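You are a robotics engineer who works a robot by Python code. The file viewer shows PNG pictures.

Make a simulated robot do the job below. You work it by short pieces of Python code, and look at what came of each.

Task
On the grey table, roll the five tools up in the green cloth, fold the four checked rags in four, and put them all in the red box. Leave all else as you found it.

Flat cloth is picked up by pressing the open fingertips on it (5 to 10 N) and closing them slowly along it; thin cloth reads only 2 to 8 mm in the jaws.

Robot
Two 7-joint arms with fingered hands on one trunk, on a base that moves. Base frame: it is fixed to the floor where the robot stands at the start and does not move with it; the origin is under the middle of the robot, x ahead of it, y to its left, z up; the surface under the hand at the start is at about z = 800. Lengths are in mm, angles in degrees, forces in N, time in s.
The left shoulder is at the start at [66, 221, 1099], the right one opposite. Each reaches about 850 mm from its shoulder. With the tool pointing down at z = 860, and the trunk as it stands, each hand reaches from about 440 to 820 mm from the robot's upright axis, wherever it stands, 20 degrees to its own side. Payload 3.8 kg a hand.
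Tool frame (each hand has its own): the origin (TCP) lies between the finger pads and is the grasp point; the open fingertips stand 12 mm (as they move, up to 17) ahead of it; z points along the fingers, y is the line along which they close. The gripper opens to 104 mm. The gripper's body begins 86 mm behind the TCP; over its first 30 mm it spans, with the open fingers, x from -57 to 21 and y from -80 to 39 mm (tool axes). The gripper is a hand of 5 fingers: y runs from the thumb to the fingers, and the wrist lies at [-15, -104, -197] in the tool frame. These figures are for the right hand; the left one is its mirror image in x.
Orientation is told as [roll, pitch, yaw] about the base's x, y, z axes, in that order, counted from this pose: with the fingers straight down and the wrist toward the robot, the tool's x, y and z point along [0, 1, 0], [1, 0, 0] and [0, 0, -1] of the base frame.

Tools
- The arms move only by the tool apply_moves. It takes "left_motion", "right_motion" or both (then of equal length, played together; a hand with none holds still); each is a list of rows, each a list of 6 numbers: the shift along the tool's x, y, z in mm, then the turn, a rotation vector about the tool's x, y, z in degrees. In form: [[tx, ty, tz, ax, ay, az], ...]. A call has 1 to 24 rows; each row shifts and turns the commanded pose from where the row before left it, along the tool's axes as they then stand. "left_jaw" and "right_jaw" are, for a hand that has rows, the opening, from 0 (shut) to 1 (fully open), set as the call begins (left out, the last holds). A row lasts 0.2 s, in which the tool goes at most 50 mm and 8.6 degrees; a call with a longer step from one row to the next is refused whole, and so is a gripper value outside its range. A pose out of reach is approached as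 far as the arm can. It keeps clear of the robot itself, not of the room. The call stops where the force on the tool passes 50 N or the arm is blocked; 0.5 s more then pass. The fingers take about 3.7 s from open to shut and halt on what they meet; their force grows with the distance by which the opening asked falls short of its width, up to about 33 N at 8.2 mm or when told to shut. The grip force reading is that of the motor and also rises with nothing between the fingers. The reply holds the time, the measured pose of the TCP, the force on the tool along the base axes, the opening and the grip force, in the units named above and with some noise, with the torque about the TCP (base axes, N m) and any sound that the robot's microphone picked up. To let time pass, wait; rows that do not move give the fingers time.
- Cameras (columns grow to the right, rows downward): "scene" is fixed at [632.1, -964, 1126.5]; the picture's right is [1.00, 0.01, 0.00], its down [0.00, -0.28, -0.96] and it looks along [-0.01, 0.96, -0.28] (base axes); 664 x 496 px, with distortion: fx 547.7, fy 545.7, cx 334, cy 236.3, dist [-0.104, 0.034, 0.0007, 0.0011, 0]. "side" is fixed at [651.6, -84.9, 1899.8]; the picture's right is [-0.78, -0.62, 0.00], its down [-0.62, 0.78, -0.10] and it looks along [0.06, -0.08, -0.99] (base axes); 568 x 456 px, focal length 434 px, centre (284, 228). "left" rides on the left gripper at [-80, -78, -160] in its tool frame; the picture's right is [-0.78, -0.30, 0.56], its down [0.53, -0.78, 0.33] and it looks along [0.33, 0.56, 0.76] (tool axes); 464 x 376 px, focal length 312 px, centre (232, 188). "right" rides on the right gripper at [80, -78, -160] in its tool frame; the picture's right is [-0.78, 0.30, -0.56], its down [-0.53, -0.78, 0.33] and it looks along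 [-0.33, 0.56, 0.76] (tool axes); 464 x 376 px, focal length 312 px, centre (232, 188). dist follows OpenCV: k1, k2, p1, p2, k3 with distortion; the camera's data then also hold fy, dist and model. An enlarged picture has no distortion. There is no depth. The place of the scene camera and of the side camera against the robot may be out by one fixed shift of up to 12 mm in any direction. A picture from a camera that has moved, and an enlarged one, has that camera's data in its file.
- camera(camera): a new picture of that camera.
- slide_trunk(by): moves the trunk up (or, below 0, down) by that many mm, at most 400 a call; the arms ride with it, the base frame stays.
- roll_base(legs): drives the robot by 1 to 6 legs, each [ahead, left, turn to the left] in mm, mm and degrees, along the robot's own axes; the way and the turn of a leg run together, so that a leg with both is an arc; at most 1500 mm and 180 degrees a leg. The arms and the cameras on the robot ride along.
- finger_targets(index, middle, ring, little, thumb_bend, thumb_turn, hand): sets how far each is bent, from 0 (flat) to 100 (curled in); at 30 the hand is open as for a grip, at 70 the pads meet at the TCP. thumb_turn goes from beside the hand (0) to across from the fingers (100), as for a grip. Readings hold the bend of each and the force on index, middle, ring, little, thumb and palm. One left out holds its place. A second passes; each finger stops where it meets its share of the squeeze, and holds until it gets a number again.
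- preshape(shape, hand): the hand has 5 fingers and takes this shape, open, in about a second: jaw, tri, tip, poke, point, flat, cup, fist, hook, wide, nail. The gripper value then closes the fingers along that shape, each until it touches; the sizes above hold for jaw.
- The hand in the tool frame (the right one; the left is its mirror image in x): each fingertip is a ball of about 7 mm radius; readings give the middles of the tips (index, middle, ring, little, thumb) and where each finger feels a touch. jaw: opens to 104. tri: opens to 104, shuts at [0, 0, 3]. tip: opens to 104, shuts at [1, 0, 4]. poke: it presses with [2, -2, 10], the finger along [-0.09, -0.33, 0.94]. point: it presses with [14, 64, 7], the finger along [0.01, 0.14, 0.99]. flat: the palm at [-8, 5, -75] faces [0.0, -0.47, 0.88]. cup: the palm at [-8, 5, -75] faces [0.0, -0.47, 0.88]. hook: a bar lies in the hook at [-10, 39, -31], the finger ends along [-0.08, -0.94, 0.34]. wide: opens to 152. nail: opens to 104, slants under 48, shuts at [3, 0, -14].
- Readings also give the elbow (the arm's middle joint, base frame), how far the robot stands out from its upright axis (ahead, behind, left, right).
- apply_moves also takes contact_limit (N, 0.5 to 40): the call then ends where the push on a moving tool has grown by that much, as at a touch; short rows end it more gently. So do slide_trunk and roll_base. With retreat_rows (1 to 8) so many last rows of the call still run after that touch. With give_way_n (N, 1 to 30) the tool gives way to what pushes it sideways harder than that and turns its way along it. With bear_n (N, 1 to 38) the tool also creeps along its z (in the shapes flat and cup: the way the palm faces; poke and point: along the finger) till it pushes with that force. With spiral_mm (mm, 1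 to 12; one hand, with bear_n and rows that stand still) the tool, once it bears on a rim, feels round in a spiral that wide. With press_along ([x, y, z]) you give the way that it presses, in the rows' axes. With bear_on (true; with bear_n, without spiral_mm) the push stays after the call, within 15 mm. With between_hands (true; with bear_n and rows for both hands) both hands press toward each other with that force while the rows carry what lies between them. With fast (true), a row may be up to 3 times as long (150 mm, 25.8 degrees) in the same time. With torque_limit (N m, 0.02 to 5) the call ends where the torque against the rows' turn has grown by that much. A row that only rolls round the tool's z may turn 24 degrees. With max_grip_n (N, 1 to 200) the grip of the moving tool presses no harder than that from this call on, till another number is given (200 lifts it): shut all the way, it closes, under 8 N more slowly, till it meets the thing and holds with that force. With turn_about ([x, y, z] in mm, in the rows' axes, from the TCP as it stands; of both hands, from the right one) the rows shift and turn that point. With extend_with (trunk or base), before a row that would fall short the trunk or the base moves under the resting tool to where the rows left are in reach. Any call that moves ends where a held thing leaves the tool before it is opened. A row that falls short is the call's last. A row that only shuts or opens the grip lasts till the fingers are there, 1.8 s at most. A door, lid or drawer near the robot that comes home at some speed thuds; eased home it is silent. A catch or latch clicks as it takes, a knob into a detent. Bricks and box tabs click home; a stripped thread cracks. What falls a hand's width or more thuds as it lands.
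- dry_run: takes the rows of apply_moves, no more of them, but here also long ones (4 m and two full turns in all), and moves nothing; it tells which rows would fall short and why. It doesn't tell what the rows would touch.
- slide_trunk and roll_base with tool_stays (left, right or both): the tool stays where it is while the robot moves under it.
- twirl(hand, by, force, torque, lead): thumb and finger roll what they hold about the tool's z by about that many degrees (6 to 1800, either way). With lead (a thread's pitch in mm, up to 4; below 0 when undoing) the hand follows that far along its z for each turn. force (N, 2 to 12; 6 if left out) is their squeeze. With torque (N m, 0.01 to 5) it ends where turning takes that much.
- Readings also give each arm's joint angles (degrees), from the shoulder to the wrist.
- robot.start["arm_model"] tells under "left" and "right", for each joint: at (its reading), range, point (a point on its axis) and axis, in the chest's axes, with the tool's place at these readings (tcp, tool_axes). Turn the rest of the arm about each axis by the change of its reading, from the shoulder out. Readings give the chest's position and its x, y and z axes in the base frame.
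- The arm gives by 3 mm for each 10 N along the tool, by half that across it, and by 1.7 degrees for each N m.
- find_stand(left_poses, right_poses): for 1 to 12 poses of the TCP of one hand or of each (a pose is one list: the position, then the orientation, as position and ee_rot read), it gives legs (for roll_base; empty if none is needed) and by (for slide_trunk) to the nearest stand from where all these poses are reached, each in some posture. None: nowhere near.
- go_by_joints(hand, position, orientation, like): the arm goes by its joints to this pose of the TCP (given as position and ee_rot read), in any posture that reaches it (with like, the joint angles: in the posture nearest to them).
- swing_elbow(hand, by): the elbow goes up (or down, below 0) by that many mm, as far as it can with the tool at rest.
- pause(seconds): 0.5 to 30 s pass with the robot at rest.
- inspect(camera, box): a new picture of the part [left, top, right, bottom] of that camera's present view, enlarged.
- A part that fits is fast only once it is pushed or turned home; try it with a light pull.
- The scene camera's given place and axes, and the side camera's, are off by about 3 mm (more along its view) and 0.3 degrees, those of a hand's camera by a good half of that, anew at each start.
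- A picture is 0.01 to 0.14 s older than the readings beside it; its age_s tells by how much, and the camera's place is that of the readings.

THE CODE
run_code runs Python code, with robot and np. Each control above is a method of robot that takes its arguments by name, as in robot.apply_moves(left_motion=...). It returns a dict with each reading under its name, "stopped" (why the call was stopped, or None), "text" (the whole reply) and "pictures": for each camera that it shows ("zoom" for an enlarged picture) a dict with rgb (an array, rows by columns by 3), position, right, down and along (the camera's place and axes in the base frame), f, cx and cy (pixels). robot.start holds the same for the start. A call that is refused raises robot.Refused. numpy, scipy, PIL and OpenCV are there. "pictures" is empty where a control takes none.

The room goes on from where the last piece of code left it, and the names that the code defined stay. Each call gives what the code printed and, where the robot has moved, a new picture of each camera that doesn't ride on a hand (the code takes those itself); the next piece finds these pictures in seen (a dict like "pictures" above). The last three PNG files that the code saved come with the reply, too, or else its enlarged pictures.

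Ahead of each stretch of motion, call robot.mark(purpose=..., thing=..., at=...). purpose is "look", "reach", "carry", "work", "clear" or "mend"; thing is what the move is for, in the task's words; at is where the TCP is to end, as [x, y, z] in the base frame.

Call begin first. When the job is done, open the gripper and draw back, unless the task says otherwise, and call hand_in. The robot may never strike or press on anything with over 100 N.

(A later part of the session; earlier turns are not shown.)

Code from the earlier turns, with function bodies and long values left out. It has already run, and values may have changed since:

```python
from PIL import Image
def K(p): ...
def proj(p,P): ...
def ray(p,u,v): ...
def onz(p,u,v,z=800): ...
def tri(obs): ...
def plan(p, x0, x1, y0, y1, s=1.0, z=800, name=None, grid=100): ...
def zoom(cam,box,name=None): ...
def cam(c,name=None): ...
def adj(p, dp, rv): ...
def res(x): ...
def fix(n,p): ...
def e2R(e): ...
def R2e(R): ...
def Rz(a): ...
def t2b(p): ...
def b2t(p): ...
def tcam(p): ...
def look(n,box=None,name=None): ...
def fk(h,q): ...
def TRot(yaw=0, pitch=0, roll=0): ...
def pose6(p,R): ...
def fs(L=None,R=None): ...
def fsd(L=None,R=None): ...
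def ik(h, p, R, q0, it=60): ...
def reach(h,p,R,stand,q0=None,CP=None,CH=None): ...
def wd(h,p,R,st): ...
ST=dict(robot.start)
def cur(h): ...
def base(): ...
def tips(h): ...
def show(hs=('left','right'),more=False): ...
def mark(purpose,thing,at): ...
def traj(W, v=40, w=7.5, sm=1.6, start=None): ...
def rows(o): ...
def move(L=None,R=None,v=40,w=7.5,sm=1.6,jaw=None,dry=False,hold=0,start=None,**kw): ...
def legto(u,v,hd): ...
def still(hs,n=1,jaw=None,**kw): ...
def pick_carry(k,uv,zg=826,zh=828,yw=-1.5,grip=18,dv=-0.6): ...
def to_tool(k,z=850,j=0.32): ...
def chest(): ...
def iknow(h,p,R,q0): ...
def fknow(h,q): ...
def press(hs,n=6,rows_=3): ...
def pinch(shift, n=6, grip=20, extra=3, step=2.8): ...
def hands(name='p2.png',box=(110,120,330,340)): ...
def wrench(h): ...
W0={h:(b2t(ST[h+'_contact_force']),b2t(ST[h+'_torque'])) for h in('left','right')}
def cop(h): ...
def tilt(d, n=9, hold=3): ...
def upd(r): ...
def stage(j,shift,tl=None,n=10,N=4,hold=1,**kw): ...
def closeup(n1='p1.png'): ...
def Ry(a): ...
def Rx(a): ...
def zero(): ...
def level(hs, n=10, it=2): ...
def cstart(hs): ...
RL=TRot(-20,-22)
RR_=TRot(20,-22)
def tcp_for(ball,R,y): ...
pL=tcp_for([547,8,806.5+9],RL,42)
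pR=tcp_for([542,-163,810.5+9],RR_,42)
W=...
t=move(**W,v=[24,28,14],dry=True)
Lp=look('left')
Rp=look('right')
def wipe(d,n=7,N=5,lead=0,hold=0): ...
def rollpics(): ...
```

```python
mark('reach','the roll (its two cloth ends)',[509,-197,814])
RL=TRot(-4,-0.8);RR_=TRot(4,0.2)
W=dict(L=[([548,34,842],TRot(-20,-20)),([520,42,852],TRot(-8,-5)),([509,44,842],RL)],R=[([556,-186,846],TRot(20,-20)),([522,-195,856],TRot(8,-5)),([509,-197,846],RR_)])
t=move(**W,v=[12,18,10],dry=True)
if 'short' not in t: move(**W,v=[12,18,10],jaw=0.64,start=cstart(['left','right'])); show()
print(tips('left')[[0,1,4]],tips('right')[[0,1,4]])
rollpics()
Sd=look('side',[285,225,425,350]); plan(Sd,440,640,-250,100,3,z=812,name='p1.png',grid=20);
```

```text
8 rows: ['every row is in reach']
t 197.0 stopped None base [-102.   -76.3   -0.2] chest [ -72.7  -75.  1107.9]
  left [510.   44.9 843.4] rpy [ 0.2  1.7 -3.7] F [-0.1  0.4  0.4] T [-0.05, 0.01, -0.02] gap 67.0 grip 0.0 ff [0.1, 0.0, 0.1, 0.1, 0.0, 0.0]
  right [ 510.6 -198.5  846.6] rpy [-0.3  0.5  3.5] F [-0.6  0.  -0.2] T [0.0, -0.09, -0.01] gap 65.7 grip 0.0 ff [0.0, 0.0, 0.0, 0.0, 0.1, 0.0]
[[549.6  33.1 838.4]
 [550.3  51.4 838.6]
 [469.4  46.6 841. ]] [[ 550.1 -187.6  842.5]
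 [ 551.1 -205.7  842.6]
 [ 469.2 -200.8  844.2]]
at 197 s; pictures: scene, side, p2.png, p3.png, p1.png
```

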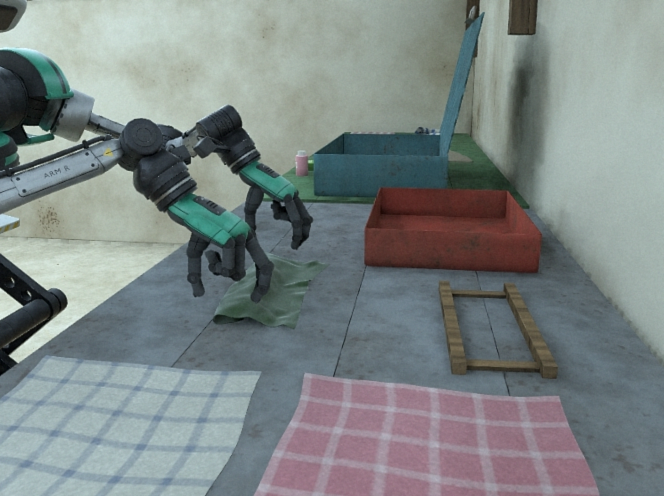

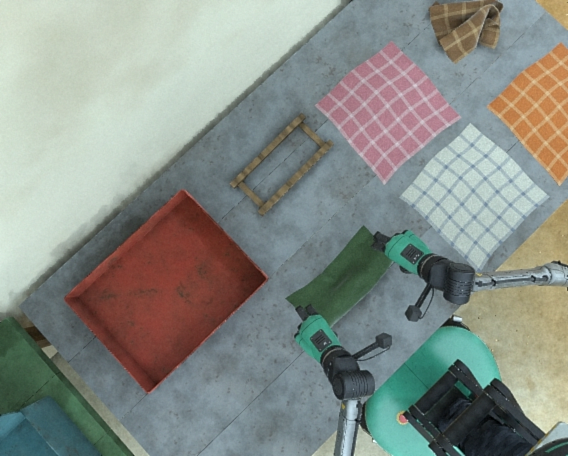

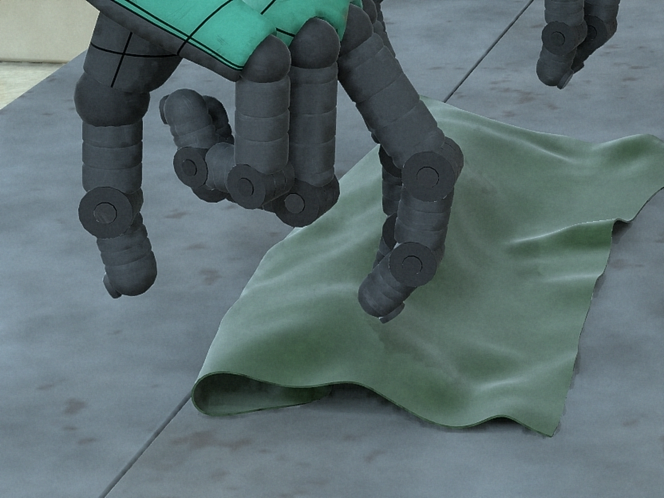

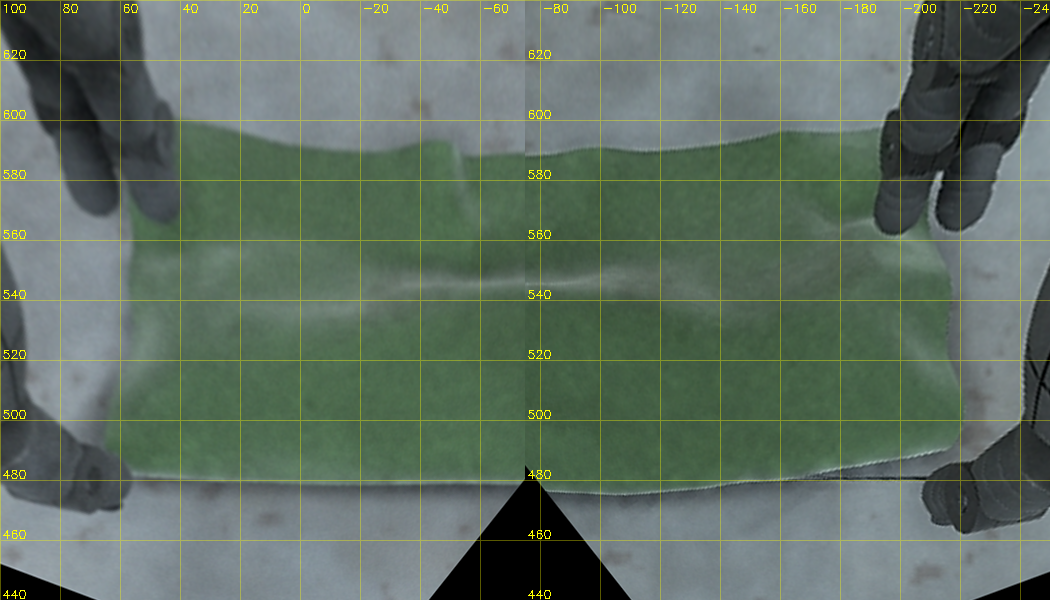

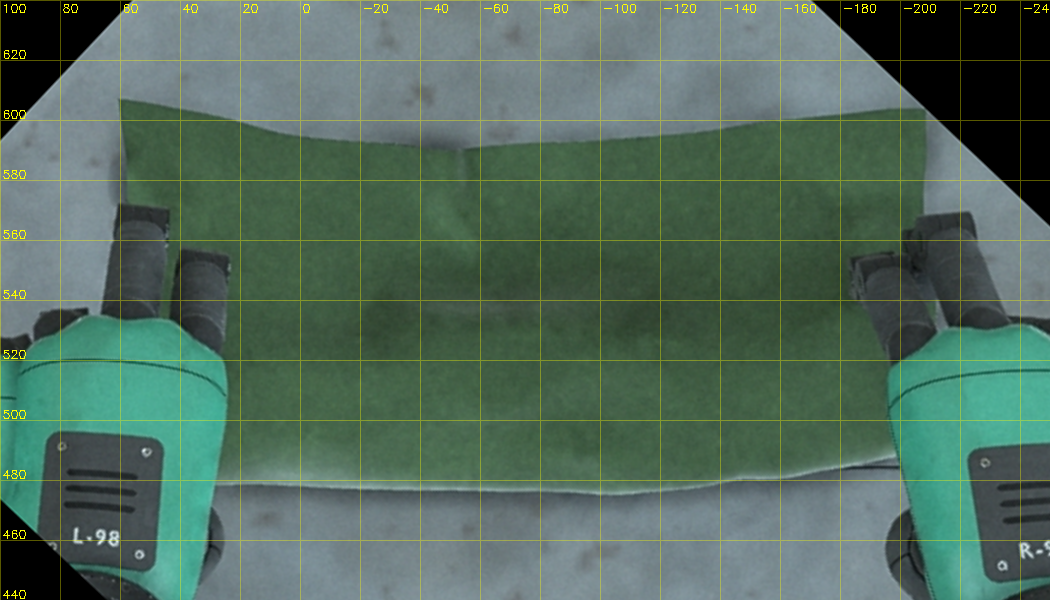

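```python
RL=TRot(-3,-1.0);RR_=TRot(3,-0.3)
move(L=[([512,42,814],RL)],R=[([515,-194,818],RR_)],v=10,jaw=0.70); show(); zero()
mark('work','the roll (pinch its ends)',[513,-194,814])
press(['left','right'],9,3)
for h in('left','right'): print(h,cop(h),ST.get(h+'_touch'),cur(h)[0])
stage(0.24,{'left':[-2,0,0],'right':[-2,0,0]},n=9,N=8,hold=0,max_grip_n=25)
closeup(); Sc=look('scene',[170,230,320,342],name='p2.png')
```

```text
t 198.4 stopped None base [-102.   -76.3   -0.2] chest [ -72.3  -74.9 1106.7]
  left [512.1  42.  813.3] rpy [ 0.4  1.  -3.2] F [-0.2  0.4  0.4] T [-0.05, -0.01, -0.02] gap 73.5 grip 0.0 ff [0.0, 0.1, 0.1, 0.1, 0.0, 0.0]
  right [ 515.2 -193.4  818.4] rpy [-0.4  0.2  3. ] F [-0.6  0.4 -0.2] T [-0.05, -0.08, -0.04] gap 72.2 grip 0.0 ff [0.0, 0.1, 0.0, 0.0, 0.0, 0.0]
left (np.float64(6.5), array([12., 42.])) None [512.1  42.2 809.8]
right (np.float64(9.9), array([ 0., 15.])) [None, None, None, None, [3.1, -49.8, 11.0]] [ 514.7 -193.2  813.3]
t 202.8 stopped None base [-102.   -76.3   -0.2] chest [ -74.2  -75.  1106.6]
  left [511.6  42.1 810.3] rpy [ 0.   0.3 -3.2] F [1.6 0.2 9.8] T [-0.06, -0.12, 0.02] gap 9.6 grip 0.7 ff [0.0, 0.0, 0.0, 0.1, 1.0, 0.0]
  right [ 514.2 -193.2  813.4] rpy [ 0.1 -0.4  3. ] F [ 1.8 -0.   9.3] T [0.03, -0.11, -0.03] gap 9.8 grip 0.9 ff [0.2, 0.0, 0.0, 0.0, 1.4, 0.0]
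left (np.float64(9.4), array([-1., 12.])) [None, None, None, None, [-3.3, -16.4, 12.3]] [[-8.9, 9.7, 3.9], [8.8, 11.0, 3.7], [0.5, -13.2, 3.2]]
right (np.float64(9.5), array([8., 4.])) [None, None, None, None, [4.0, -16.1, 11.2]] [[8.2, 8.3, 3.8], [-8.5, 5.9, 3.3], [-0.3, -12.8, 1.8]]
at 203 s; pictures: scene, side, p1.png, p2.png
```

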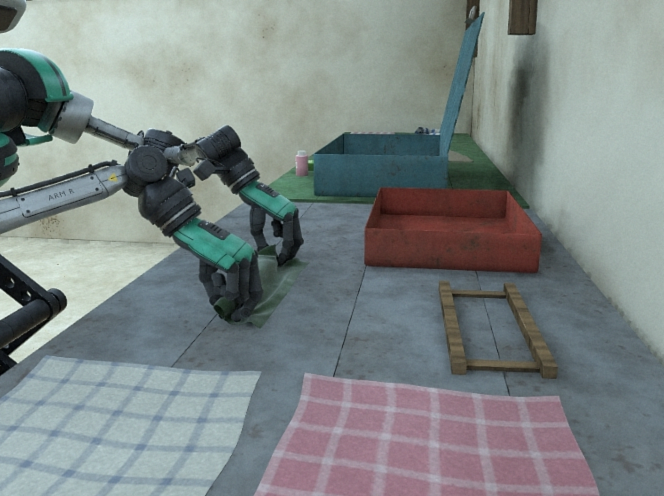

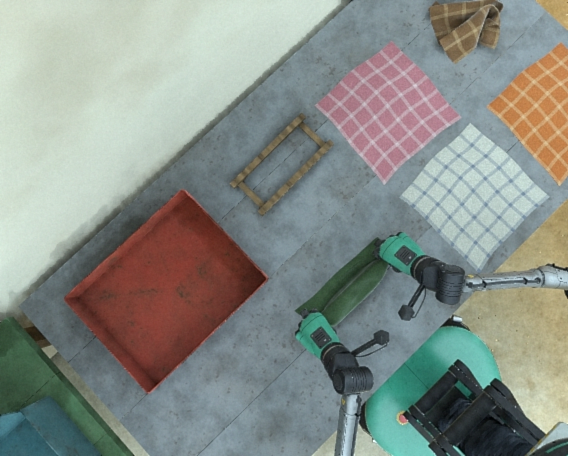

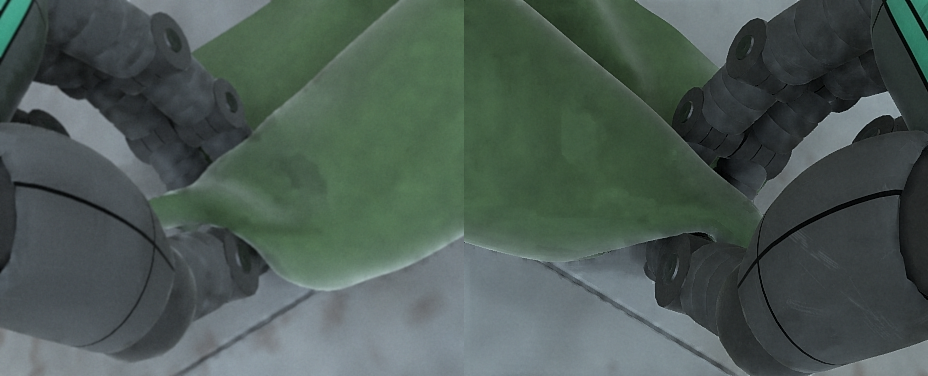

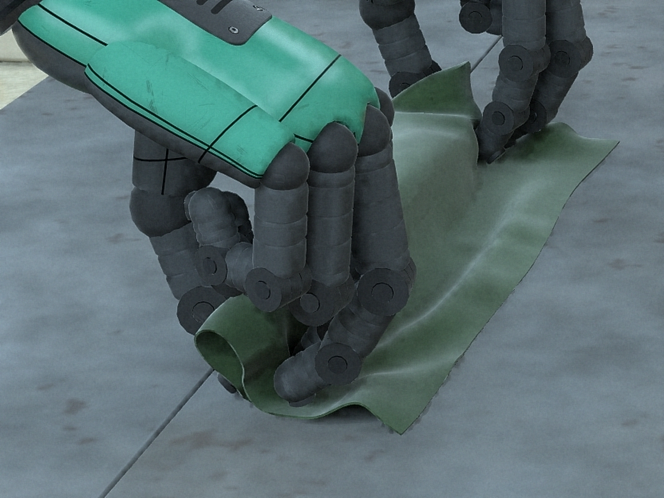

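```python
stage(0,{'left':[0,0,0],'right':[0,0,0]},n=6,N=3,hold=3,max_grip_n=30)
closeup(); Sc=look('scene',[205,285,275,337],name='p2.png')
Sd=look('side',[285,225,425,350]); plan(Sd,440,640,-250,100,3,z=812,name='p3.png',grid=20);
```

```text
t 204.8 stopped None base [-102.   -76.3   -0.2] chest [ -74.3  -75.  1106.6]
  left [510.   41.9 810. ] rpy [ 0.1  0.6 -3.2] F [ 0.6 -0.7  7.2] T [-0.08, -0.09, 0.0] gap 0.0 grip 30.1 ff [4.8, 0.0, 0.0, 0.1, 0.0, 0.0]
  right [ 513.1 -193.7  814.2] rpy [ 0.  -0.2  2.9] F [-0.1 -1.3  6.4] T [0.09, -0.14, -0.02] gap 0.0 grip 30.2 ff [0.4, 0.1, 0.1, 0.1, 0.0, 0.0]
left (np.float64(6.8), array([-3., 13.])) [[-6.9, 8.3, 12.0], None, None, None, None] [[-9.9, 5.6, 3.9], [9.3, -1.5, -0.1], [-2.0, -3.8, 1.6]]
right (np.float64(6.6), array([21., 10.])) [[6.5, 6.8, 11.5], None, None, None, None] [[10.0, 3.6, 3.9], [-9.1, 0.2, 1.3], [2.1, -8.2, 1.5]]
at 207 s; pictures: scene, side, p1.png, p2.png, p3.png
```

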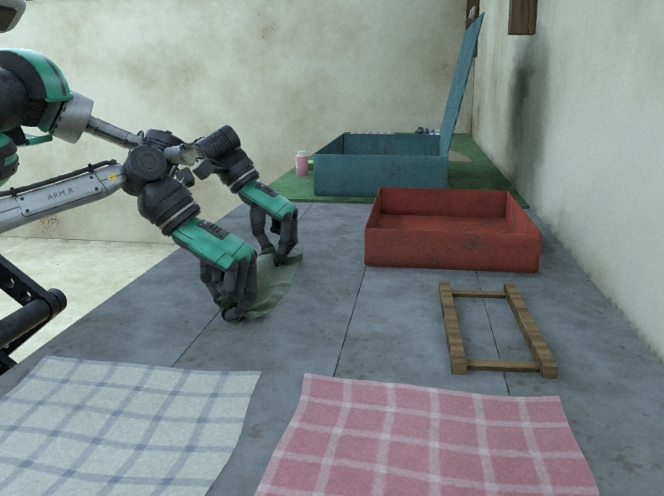

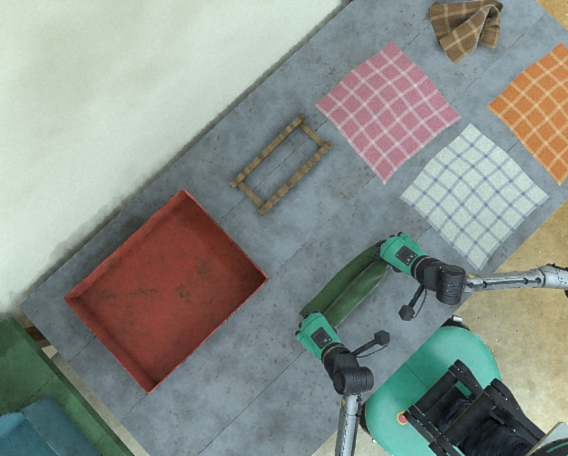

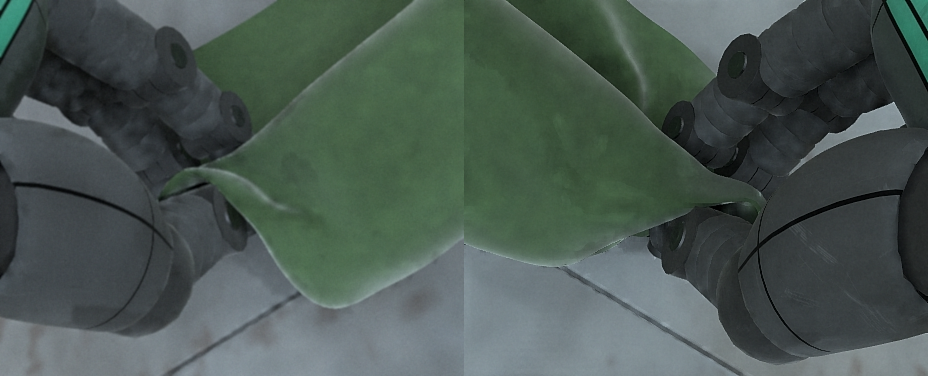

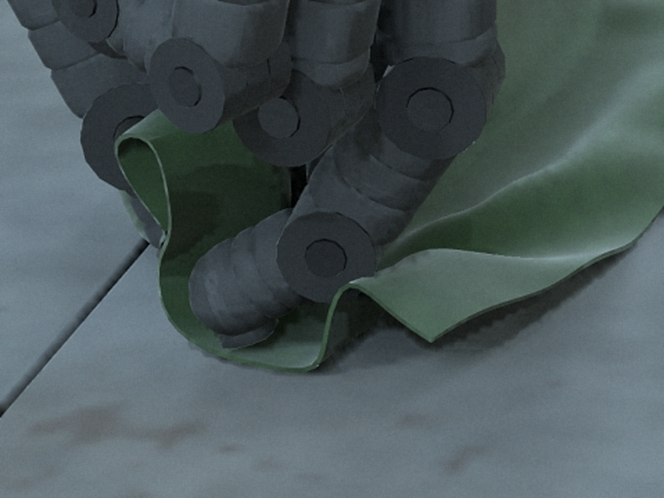

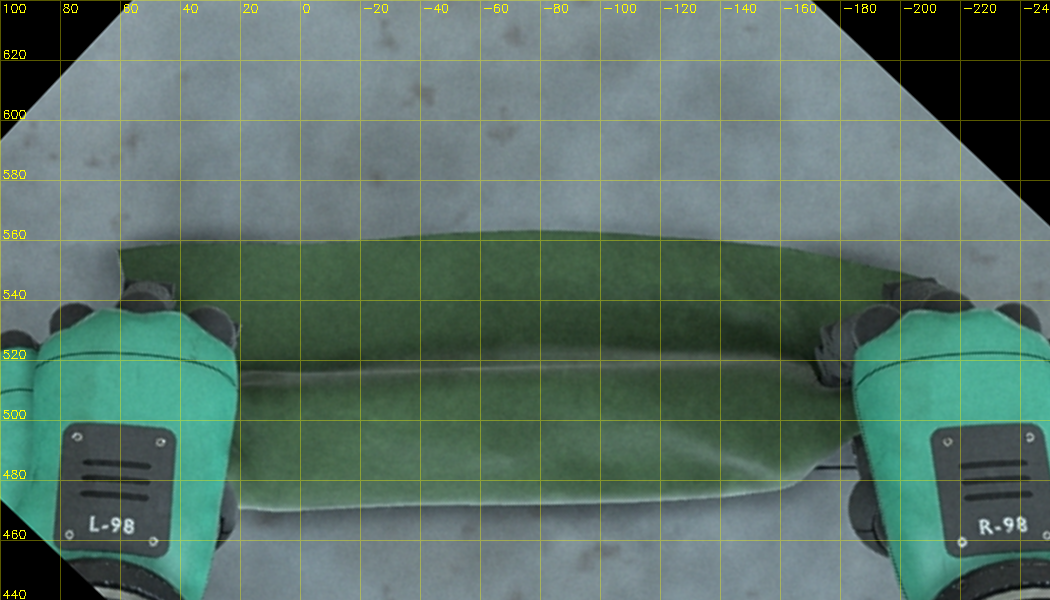

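```python
mark('work','roll the tools up in the green cloth (onto the tail)',[511,-197,870])
move(L=[([510,44,828],None)],R=[([512,-196,832],None)],v=4,start=cstart(['left','right']),hold=2); show()
for h in('left','right'): print(h,b2t(ST[h+'_mean force'])-W0[h][0],np.array(ST[h+'_fingertips'])[[0,1,4]].tolist())
Lp=look('left');Rp=look('right');Image.fromarray(np.hstack([Lp['rgb'],Rp['rgb']])).save('p1.png')
Sc=look('scene',[195,265,295,340],name='p2.png')
Sd=look('side',[285,225,425,350]); plan(Sd,440,640,-250,100,3,z=815,name='p3.png',grid=20);
```

```text
t 210.1 stopped None base [-102.   -76.3   -0.2] chest [ -72.2  -75.  1106.6]
  left [510.7  44.2 827.3] rpy [ 0.3  1.  -3.2] F [ 0.5  2.3 -1.3] T [0.01, -0.01, 0.01] gap 0.0 grip 29.7 ff [0.0, 0.0, 0.0, 0.0, 0.0, 0.0]
  right [ 512.5 -196.4  831.8] rpy [-0.2  0.2  3. ] F [-0.8  0.9 -1.4] T [-0.04, -0.12, -0.04] gap 0.0 grip 29.6 ff [0.0, 0.1, 0.1, 0.0, 0.0, 0.1]
left [-0.1 -0.7 -1.1] [[-10.6, 7.0, 5.1], [10.0, -1.8, 0.6], [-3.6, -2.4, 1.2]]
right [-0.3  0.5 -1.1] [[10.0, 3.6, 3.9], [-9.6, -0.1, 2.2], [2.3, -6.2, 1.5]]
at 213 s; pictures: scene, side, p1.png, p2.png, p3.png
```

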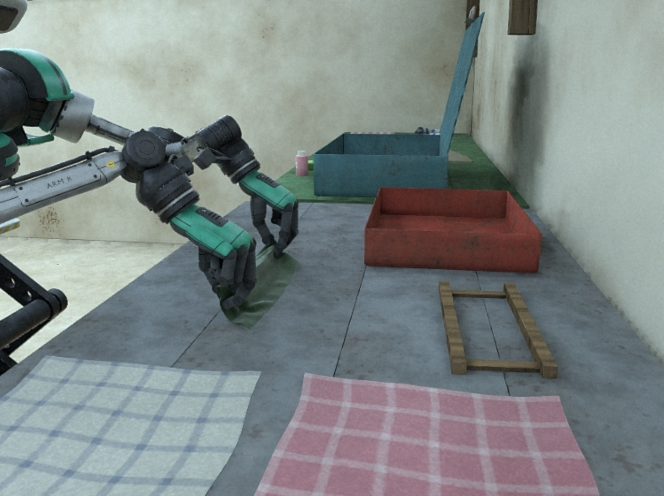

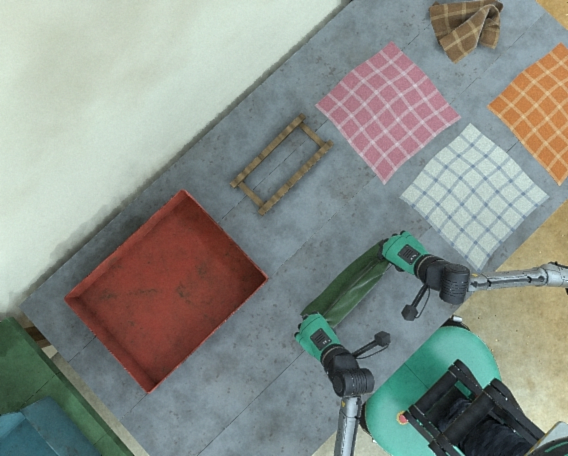

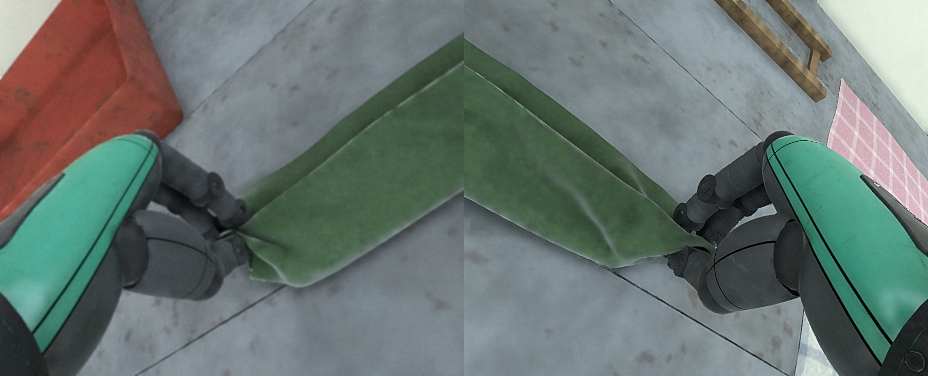

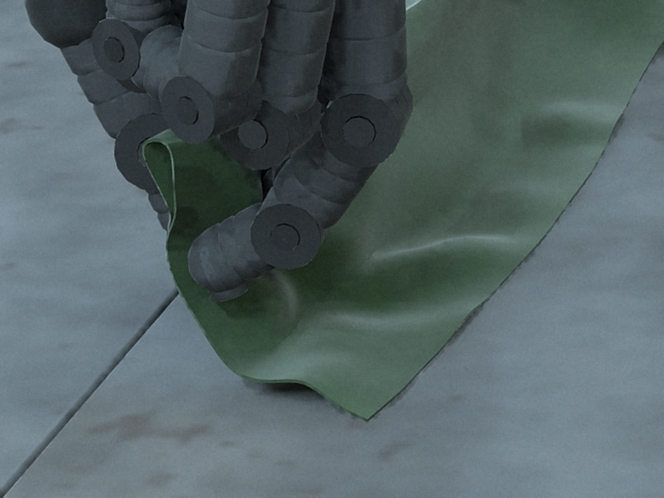

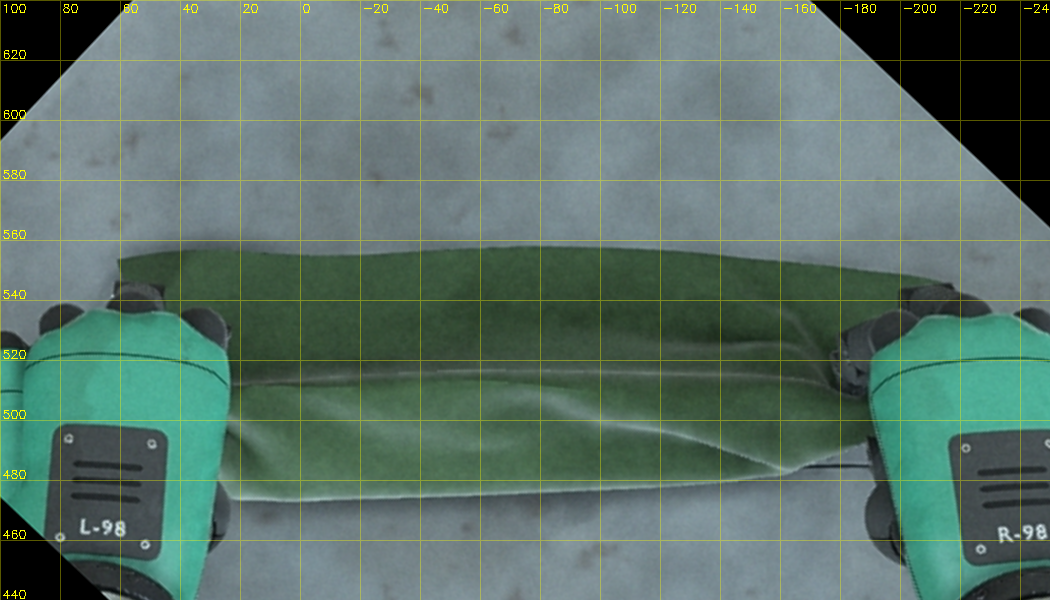

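```python
move(L=[([510,45,839],None)],R=[([512,-197,843],None)],v=4,hold=2); show()
for h in('left','right'): print(h,b2t(ST[h+'_mean force'])-W0[h][0],np.array(ST[h+'_fingertips'])[[0,1,4]].tolist())
Lp=look('left');Rp=look('right');Image.fromarray(np.hstack([Lp['rgb'],Rp['rgb']])).save('p1.png')
Sc=look('scene',[195,255,305,338],name='p2.png')
Sd=look('side',[285,225,425,350]); plan(Sd,440,640,-250,100,3,z=820,name='p3.png',grid=20);
```

```text
t 219.3 stopped None base [-102.   -76.3   -0.2] chest [ -71.9  -75.  1106.6]
  left [509.5  45.2 839.3] rpy [ 0.3  1.1 -3.2] F [-0.1 -1.1 -1.8] T [0.0, 0.0, -0.01] gap 0.0 grip 29.9 ff [0.0, 0.0, 0.1, 0.1, 0.0, 0.1]
  right [ 511.8 -197.2  842.1] rpy [-0.2  0.2  3. ] F [-1.   1.3 -2.5] T [-0.03, -0.16, -0.04] gap 0.0 grip 30.0 ff [0.0, 0.0, 0.0, 0.0, 0.1, 0.1]
left [-0.1 -1.4 -2.2] [[-10.6, 8.1, 5.2], [10.4, -3.0, -0.1], [-2.8, -1.4, -0.7]]
right [-0.4  0.8 -2.3] [[10.0, 3.6, 3.9], [-9.6, -0.1, 2.2], [2.3, -6.2, 1.5]]
at 219 s; pictures: scene, side, p1.png, p2.png, p3.png
```

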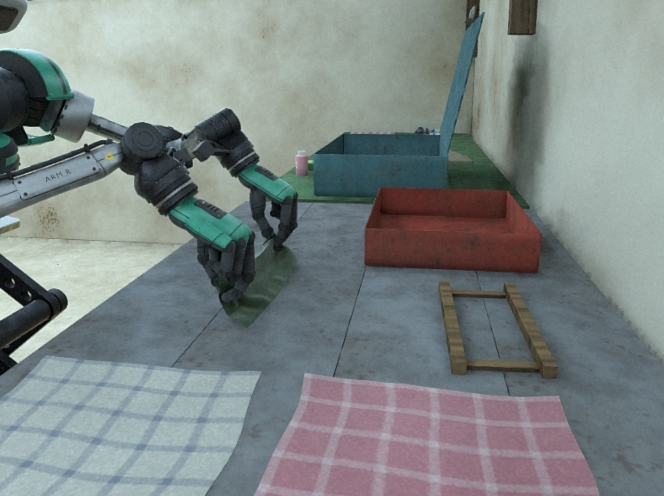

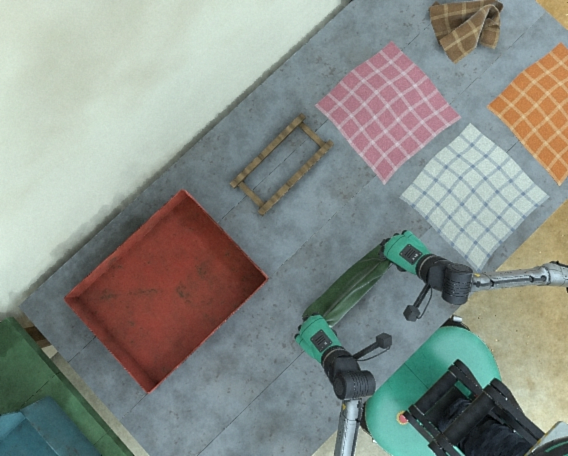

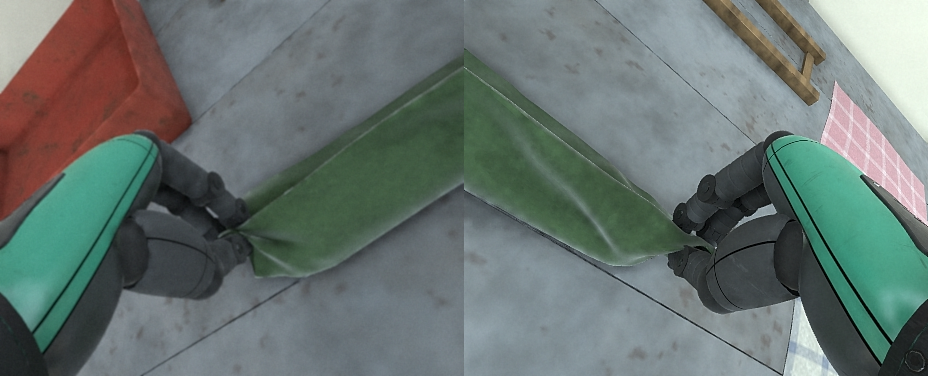

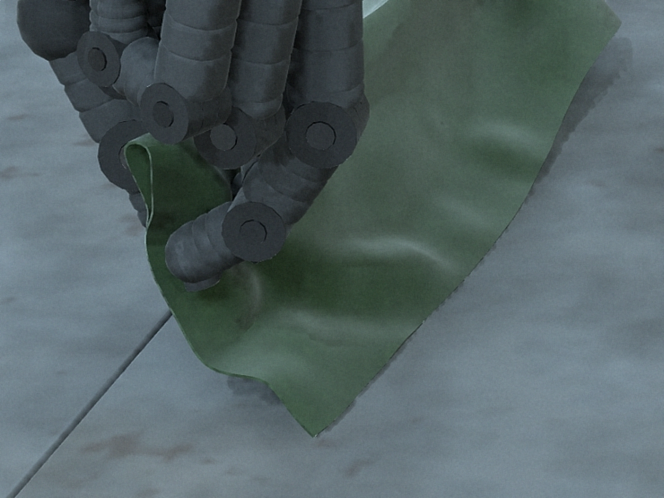

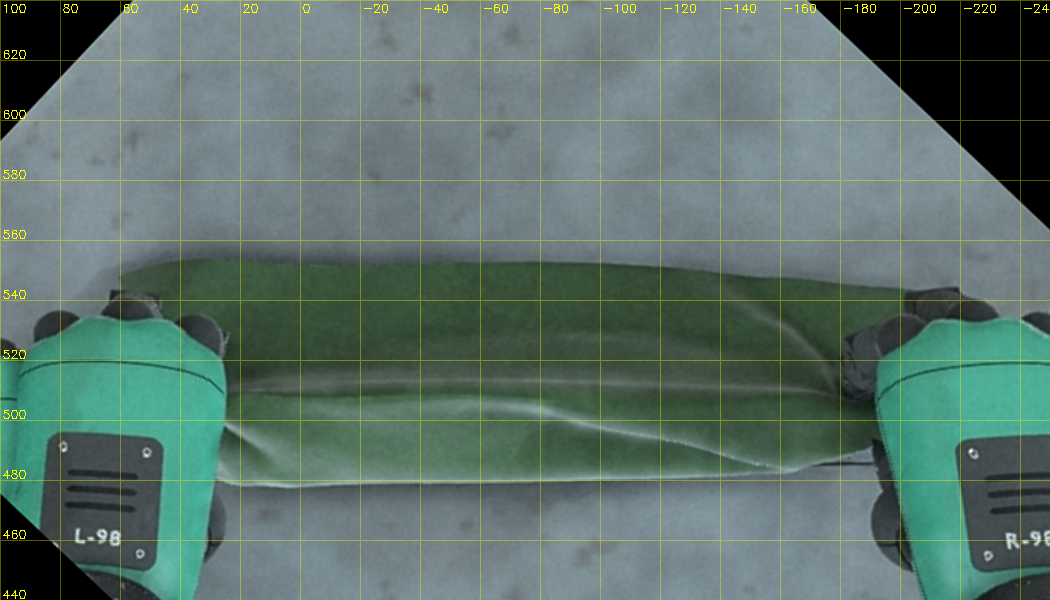

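```python
RL=Ry(25)@TRot(-3);RR_=Ry(25)@TRot(3)
W=dict(L=[([500,47,855],Ry(10)@TRot(-3)),([480,49,866],RL)],R=[([501,-199,858],Ry(10)@TRot(3)),([481,-201,869],RR_)])
t=move(**W,v=7,w=4,dry=True)
if 'short' not in t: move(**W,v=7,w=4,hold=2); show()
for h in('left','right'): print(h,b2t(ST[h+'_mean force'])-W0[h][0],np.array(ST[h+'_fingertips'])[[0,1,4]].tolist())
Lp=look('left');Rp=look('right');Image.fromarray(np.hstack([Lp['rgb'],Rp['rgb']])).save('p1.png')
Sc=look('scene',[165,225,305,335],name='p2.png')
Sd=look('side',[285,225,425,350]); plan(Sd,400,600,-250,100,3,z=840,name='p3.png',grid=20);
```

```text
8 rows: ['every row is in reach']
t 221.6 stopped None base [-102.   -76.3   -0.2] chest [ -71.7  -75.1 1106.6]
  left [479.9  47.4 865.8] rpy [-1.8 25.  -3.3] F [ 0.4 -3.3 -2.7] T [-0.03, 0.04, -0.01] gap 0.0 grip 29.8 ff [0.0, 0.0, 0.1, 0.0, 0.1, 0.1]
  right [ 481.3 -199.7  869.4] rpy [ 1.6 25.2  3.6] F [-0.9  3.6 -2.8] T [-0.06, -0.17, -0.05] gap 0.0 grip 30.1 ff [0.0, 0.0, 0.0, 0.0, 0.0, 0.0]
left [ 0.6 -3.7 -3. ] [[-10.6, 8.1, 5.2], [9.9, -6.2, -2.5], [-3.2, -0.6, 0.2]]
right [-0.4  3.2 -2.7] [[11.5, 5.4, 4.9], [-9.4, -1.0, 2.8], [2.9, -7.3, 2.7]]
at 222 s; pictures: scene, side, p1.png, p2.png, p3.png
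```

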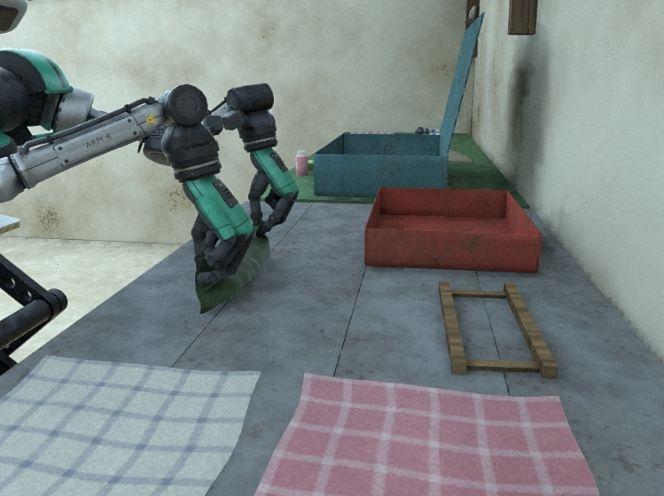

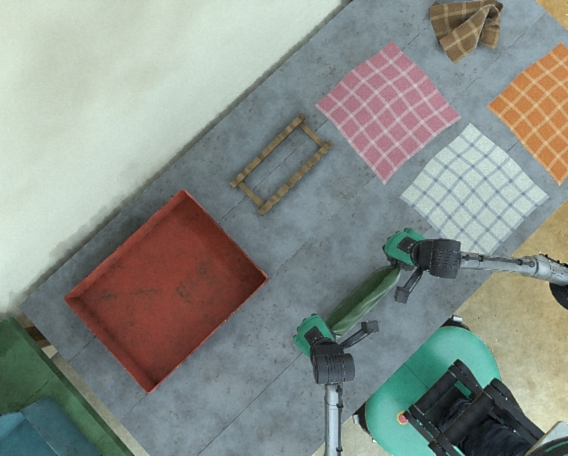

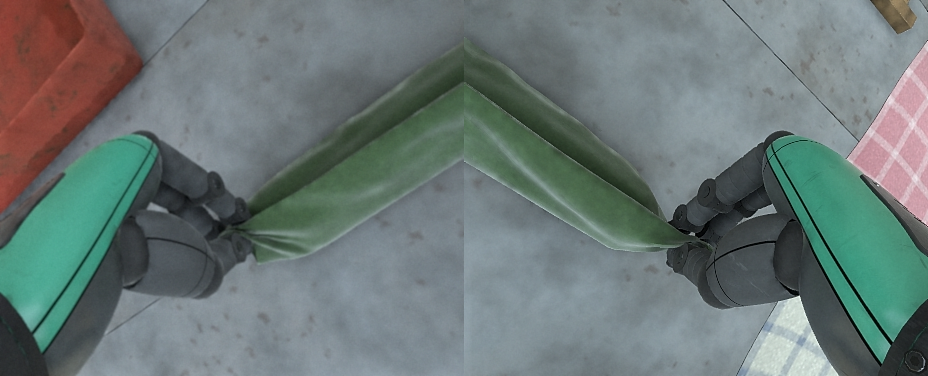

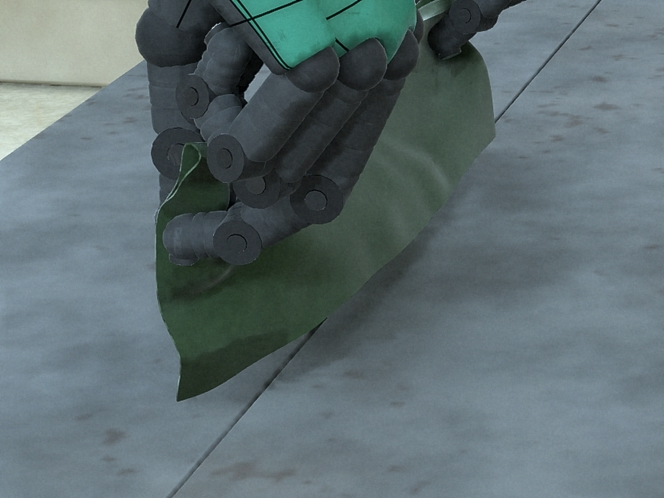

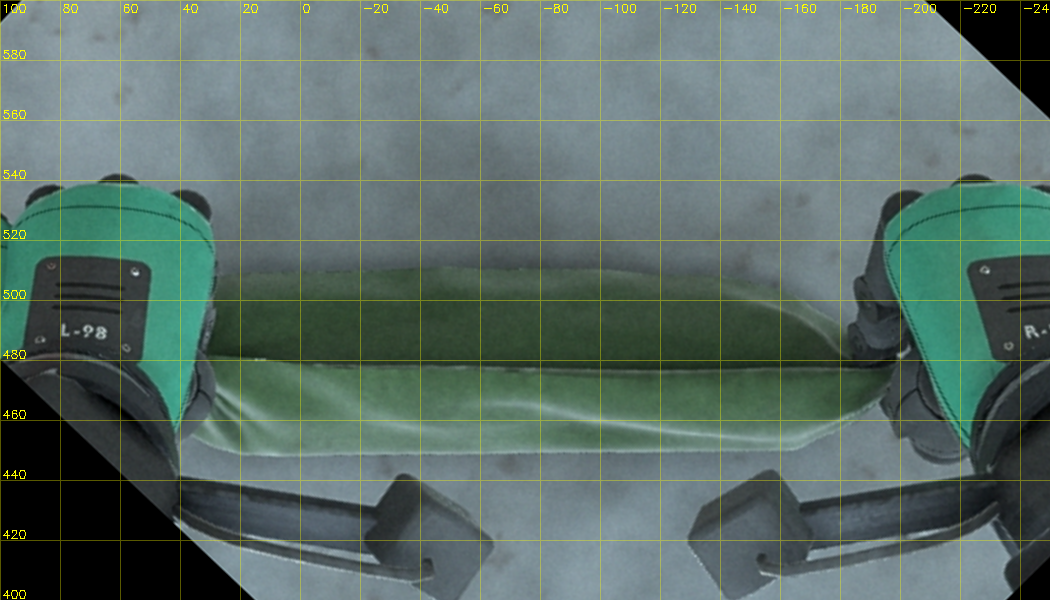

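```python
def onu(p,x,y,u):
    d=ray(p,x,y);o=np.array(p['position']);return o+d*(u-o[0])/d[0]
print(onu(Sc,400,256,510),onu(Sc,177,402,480),onu(Sc,470,170,508))
RL=Ry(33)@TRot(-3);RR_=Ry(33)@TRot(3)
W=dict(L=[([468,50,856],Ry(30)@TRot(-3)),([480,50,843],RL),([508,50,835],RL)],R=[([468,-202,859],Ry(30)@TRot(3)),([480,-202,846],RR_),([508,-202,838],RR_)])
t=move(**W,v=7,w=4,dry=True)
if 'short' not in t: move(**W,v=7,w=4,hold=2); show()
for h in('left','right'): print(h,b2t(ST[h+'_mean force'])-W0[h][0],np.array(ST[h+'_fingertips'])[[0,1,4]].tolist())
Lp=look('left');Rp=look('right');Image.fromarray(np.hstack([Lp['rgb'],Rp['rgb']])).save('p1.png')
Sc=look('scene',[175,235,305,335],name='p2.png')
Sd=look('side',[285,225,425,350]); plan(Sd,400,600,-250,100,3,z=820,name='p3.png',grid=20);
```

```text
[ 510.  -107.4  825.9] [ 480.  -230.   824.5] [508.  -13.1 825. ]
11 rows: ['every row is in reach']
t 224.3 stopped None base [-102.   -76.3   -0.2] chest [ -72.   -75.  1106.6]
  left [507.2  49.1 836.3] rpy [-1.9 32.9 -3.8] F [ 0.2 -4.6 -1.8] T [-0.04, 0.06, -0.01] gap 0.0 grip 29.6 ff [0.1, 0.0, 0.0, 0.0, 0.0, 0.1]
  right [ 507.7 -201.   838.9] rpy [ 2.1 32.7  3.8] F [-0.9  5.1 -2.3] T [-0.08, -0.16, -0.04] gap 0.0 grip 30.0 ff [0.0, 0.0, 0.1, 0.1, 0.0, 0.0]
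left [ 0.4 -5.2 -2.2] [[-10.7, 9.4, 5.2], [10.0, -10.0, -5.1], [-3.2, -0.6, 0.2]]
right [-0.4  4.9 -2. ] [[11.5, 5.4, 4.9], [-9.4, -1.0, 2.8], [3.0, -6.6, 2.2]]
at 224 s; pictures: scene, side, p1.png, p2.png, p3.png
```

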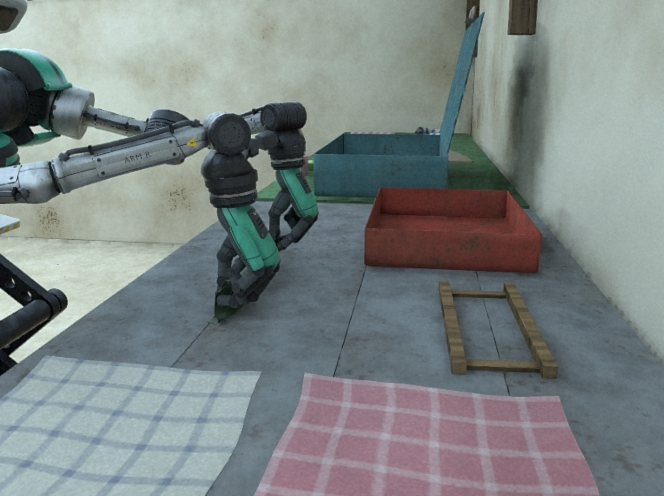

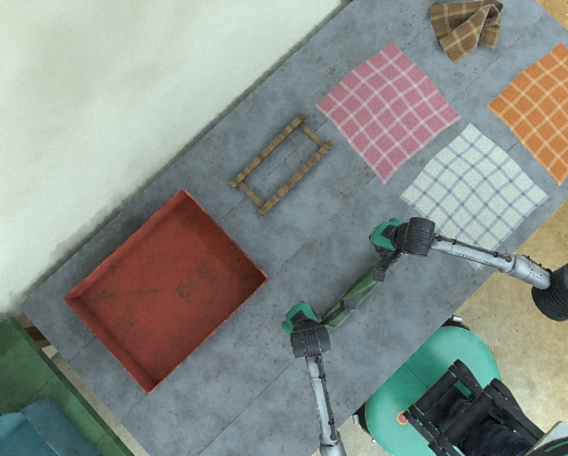

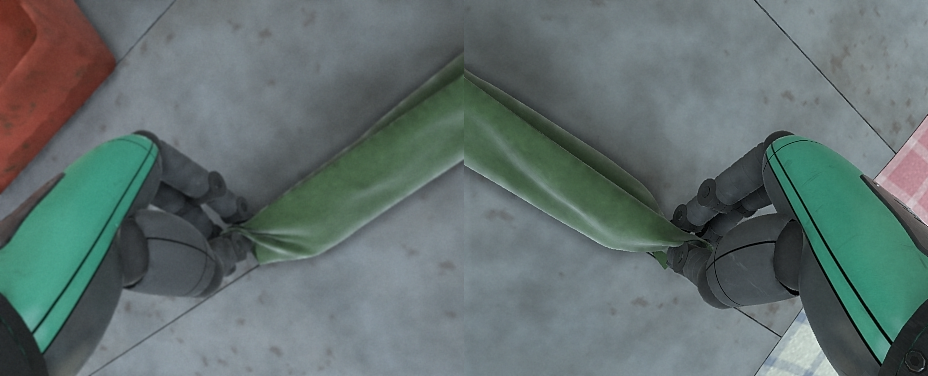

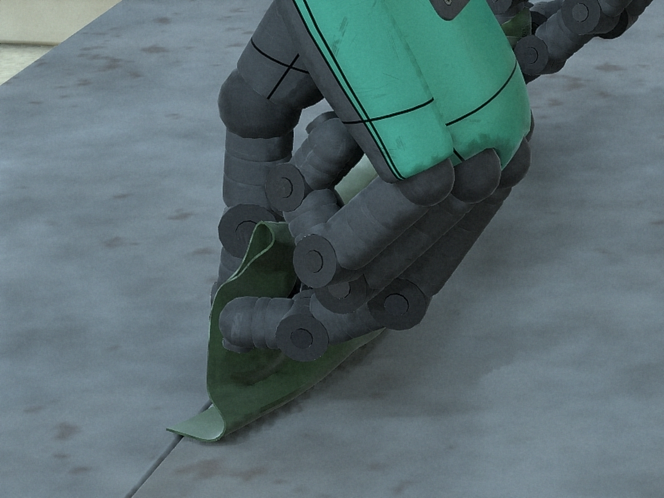

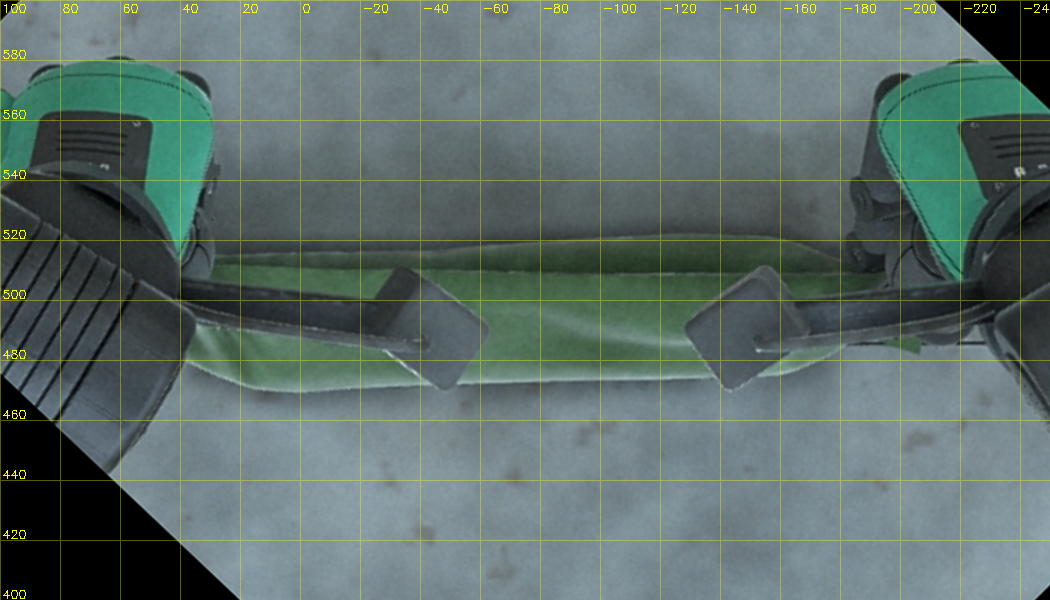

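```python
RL=Ry(22)@TRot(-3);RR_=Ry(22)@TRot(3)
move(L=[([516,47,828],Ry(28)@TRot(-3)),([520,45,820],RL)],R=[([516,-199,831],Ry(28)@TRot(3)),([520,-197,823],RR_)],v=5,w=4); show()
mark('clear','the roll',[500,-260,890])
still(['left','right'],1,jaw=0.2)
W=dict(L=[([520,62,832],Ry(15)@TRot(-5)),([505,85,890],TRot(-20))],R=[([520,-214,835],Ry(15)@TRot(5)),([500,-260,893],TRot(20))])
move(**W,v=[12,24],jaw=0.44); show()
Lp=look('left');Rp=look('right');Image.fromarray(np.hstack([Lp['rgb'],Rp['rgb']])).save('p1.png')
Sc=look('scene',[185,245,305,335]);Sc2=look('scene',[195,285,265,335]);Image.fromarray(np.hstack([Sc['rgb'],Sc2['rgb']])).save('p2.png')
Sd=look('side',[285,225,425,350]); plan(Sd,400,600,-250,100,3,z=815,name='p3.png',grid=20);
```

```text
t 226.1 stopped None base [-102.   -76.3   -0.2] chest [ -72.8  -74.8 1107.6]
  left [520.6  47.2 819.5] rpy [-1.2 21.7 -3. ] F [-0.  -0.6  0.3] T [-0.05, 0.05, -0.02] gap 0.0 grip 29.9 ff [0.0, 0.0, 0.0, 0.1, 0.0, 0.1]
  right [ 520.6 -198.7  823.2] rpy [ 1.1 22.   2.8] F [-1.2  0.7 -0.3] T [0.01, -0.16, -0.03] gap 0.0 grip 30.5 ff [0.0, 0.0, 0.1, 0.1, 0.1, 0.1]
t 229.7 stopped None base [-102.   -76.3   -0.2] chest [ -72.8  -74.8 1107.6]
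  left [504.7  84.8 889.8] rpy [  0.2   0.1 -20.1] F [-0.1  0.1  0.2] T [-0.01, -0.01, -0.01] gap 43.8 grip 0.0 ff [0.0, 0.0, 0.0, 0.0, 0.1, 0.0]
  right [ 499.3 -259.4  892.1] rpy [-0.3  0.2 20.2] F [-0.9  0.1 -0.8] T [0.03, -0.17, -0.04] gap 44.1 grip 0.2 ff [0.0, 0.0, 0.0, 0.0, 0.0, 0.0]
at 230 s; pictures: scene, side, p1.png, p2.png, p3.png
```

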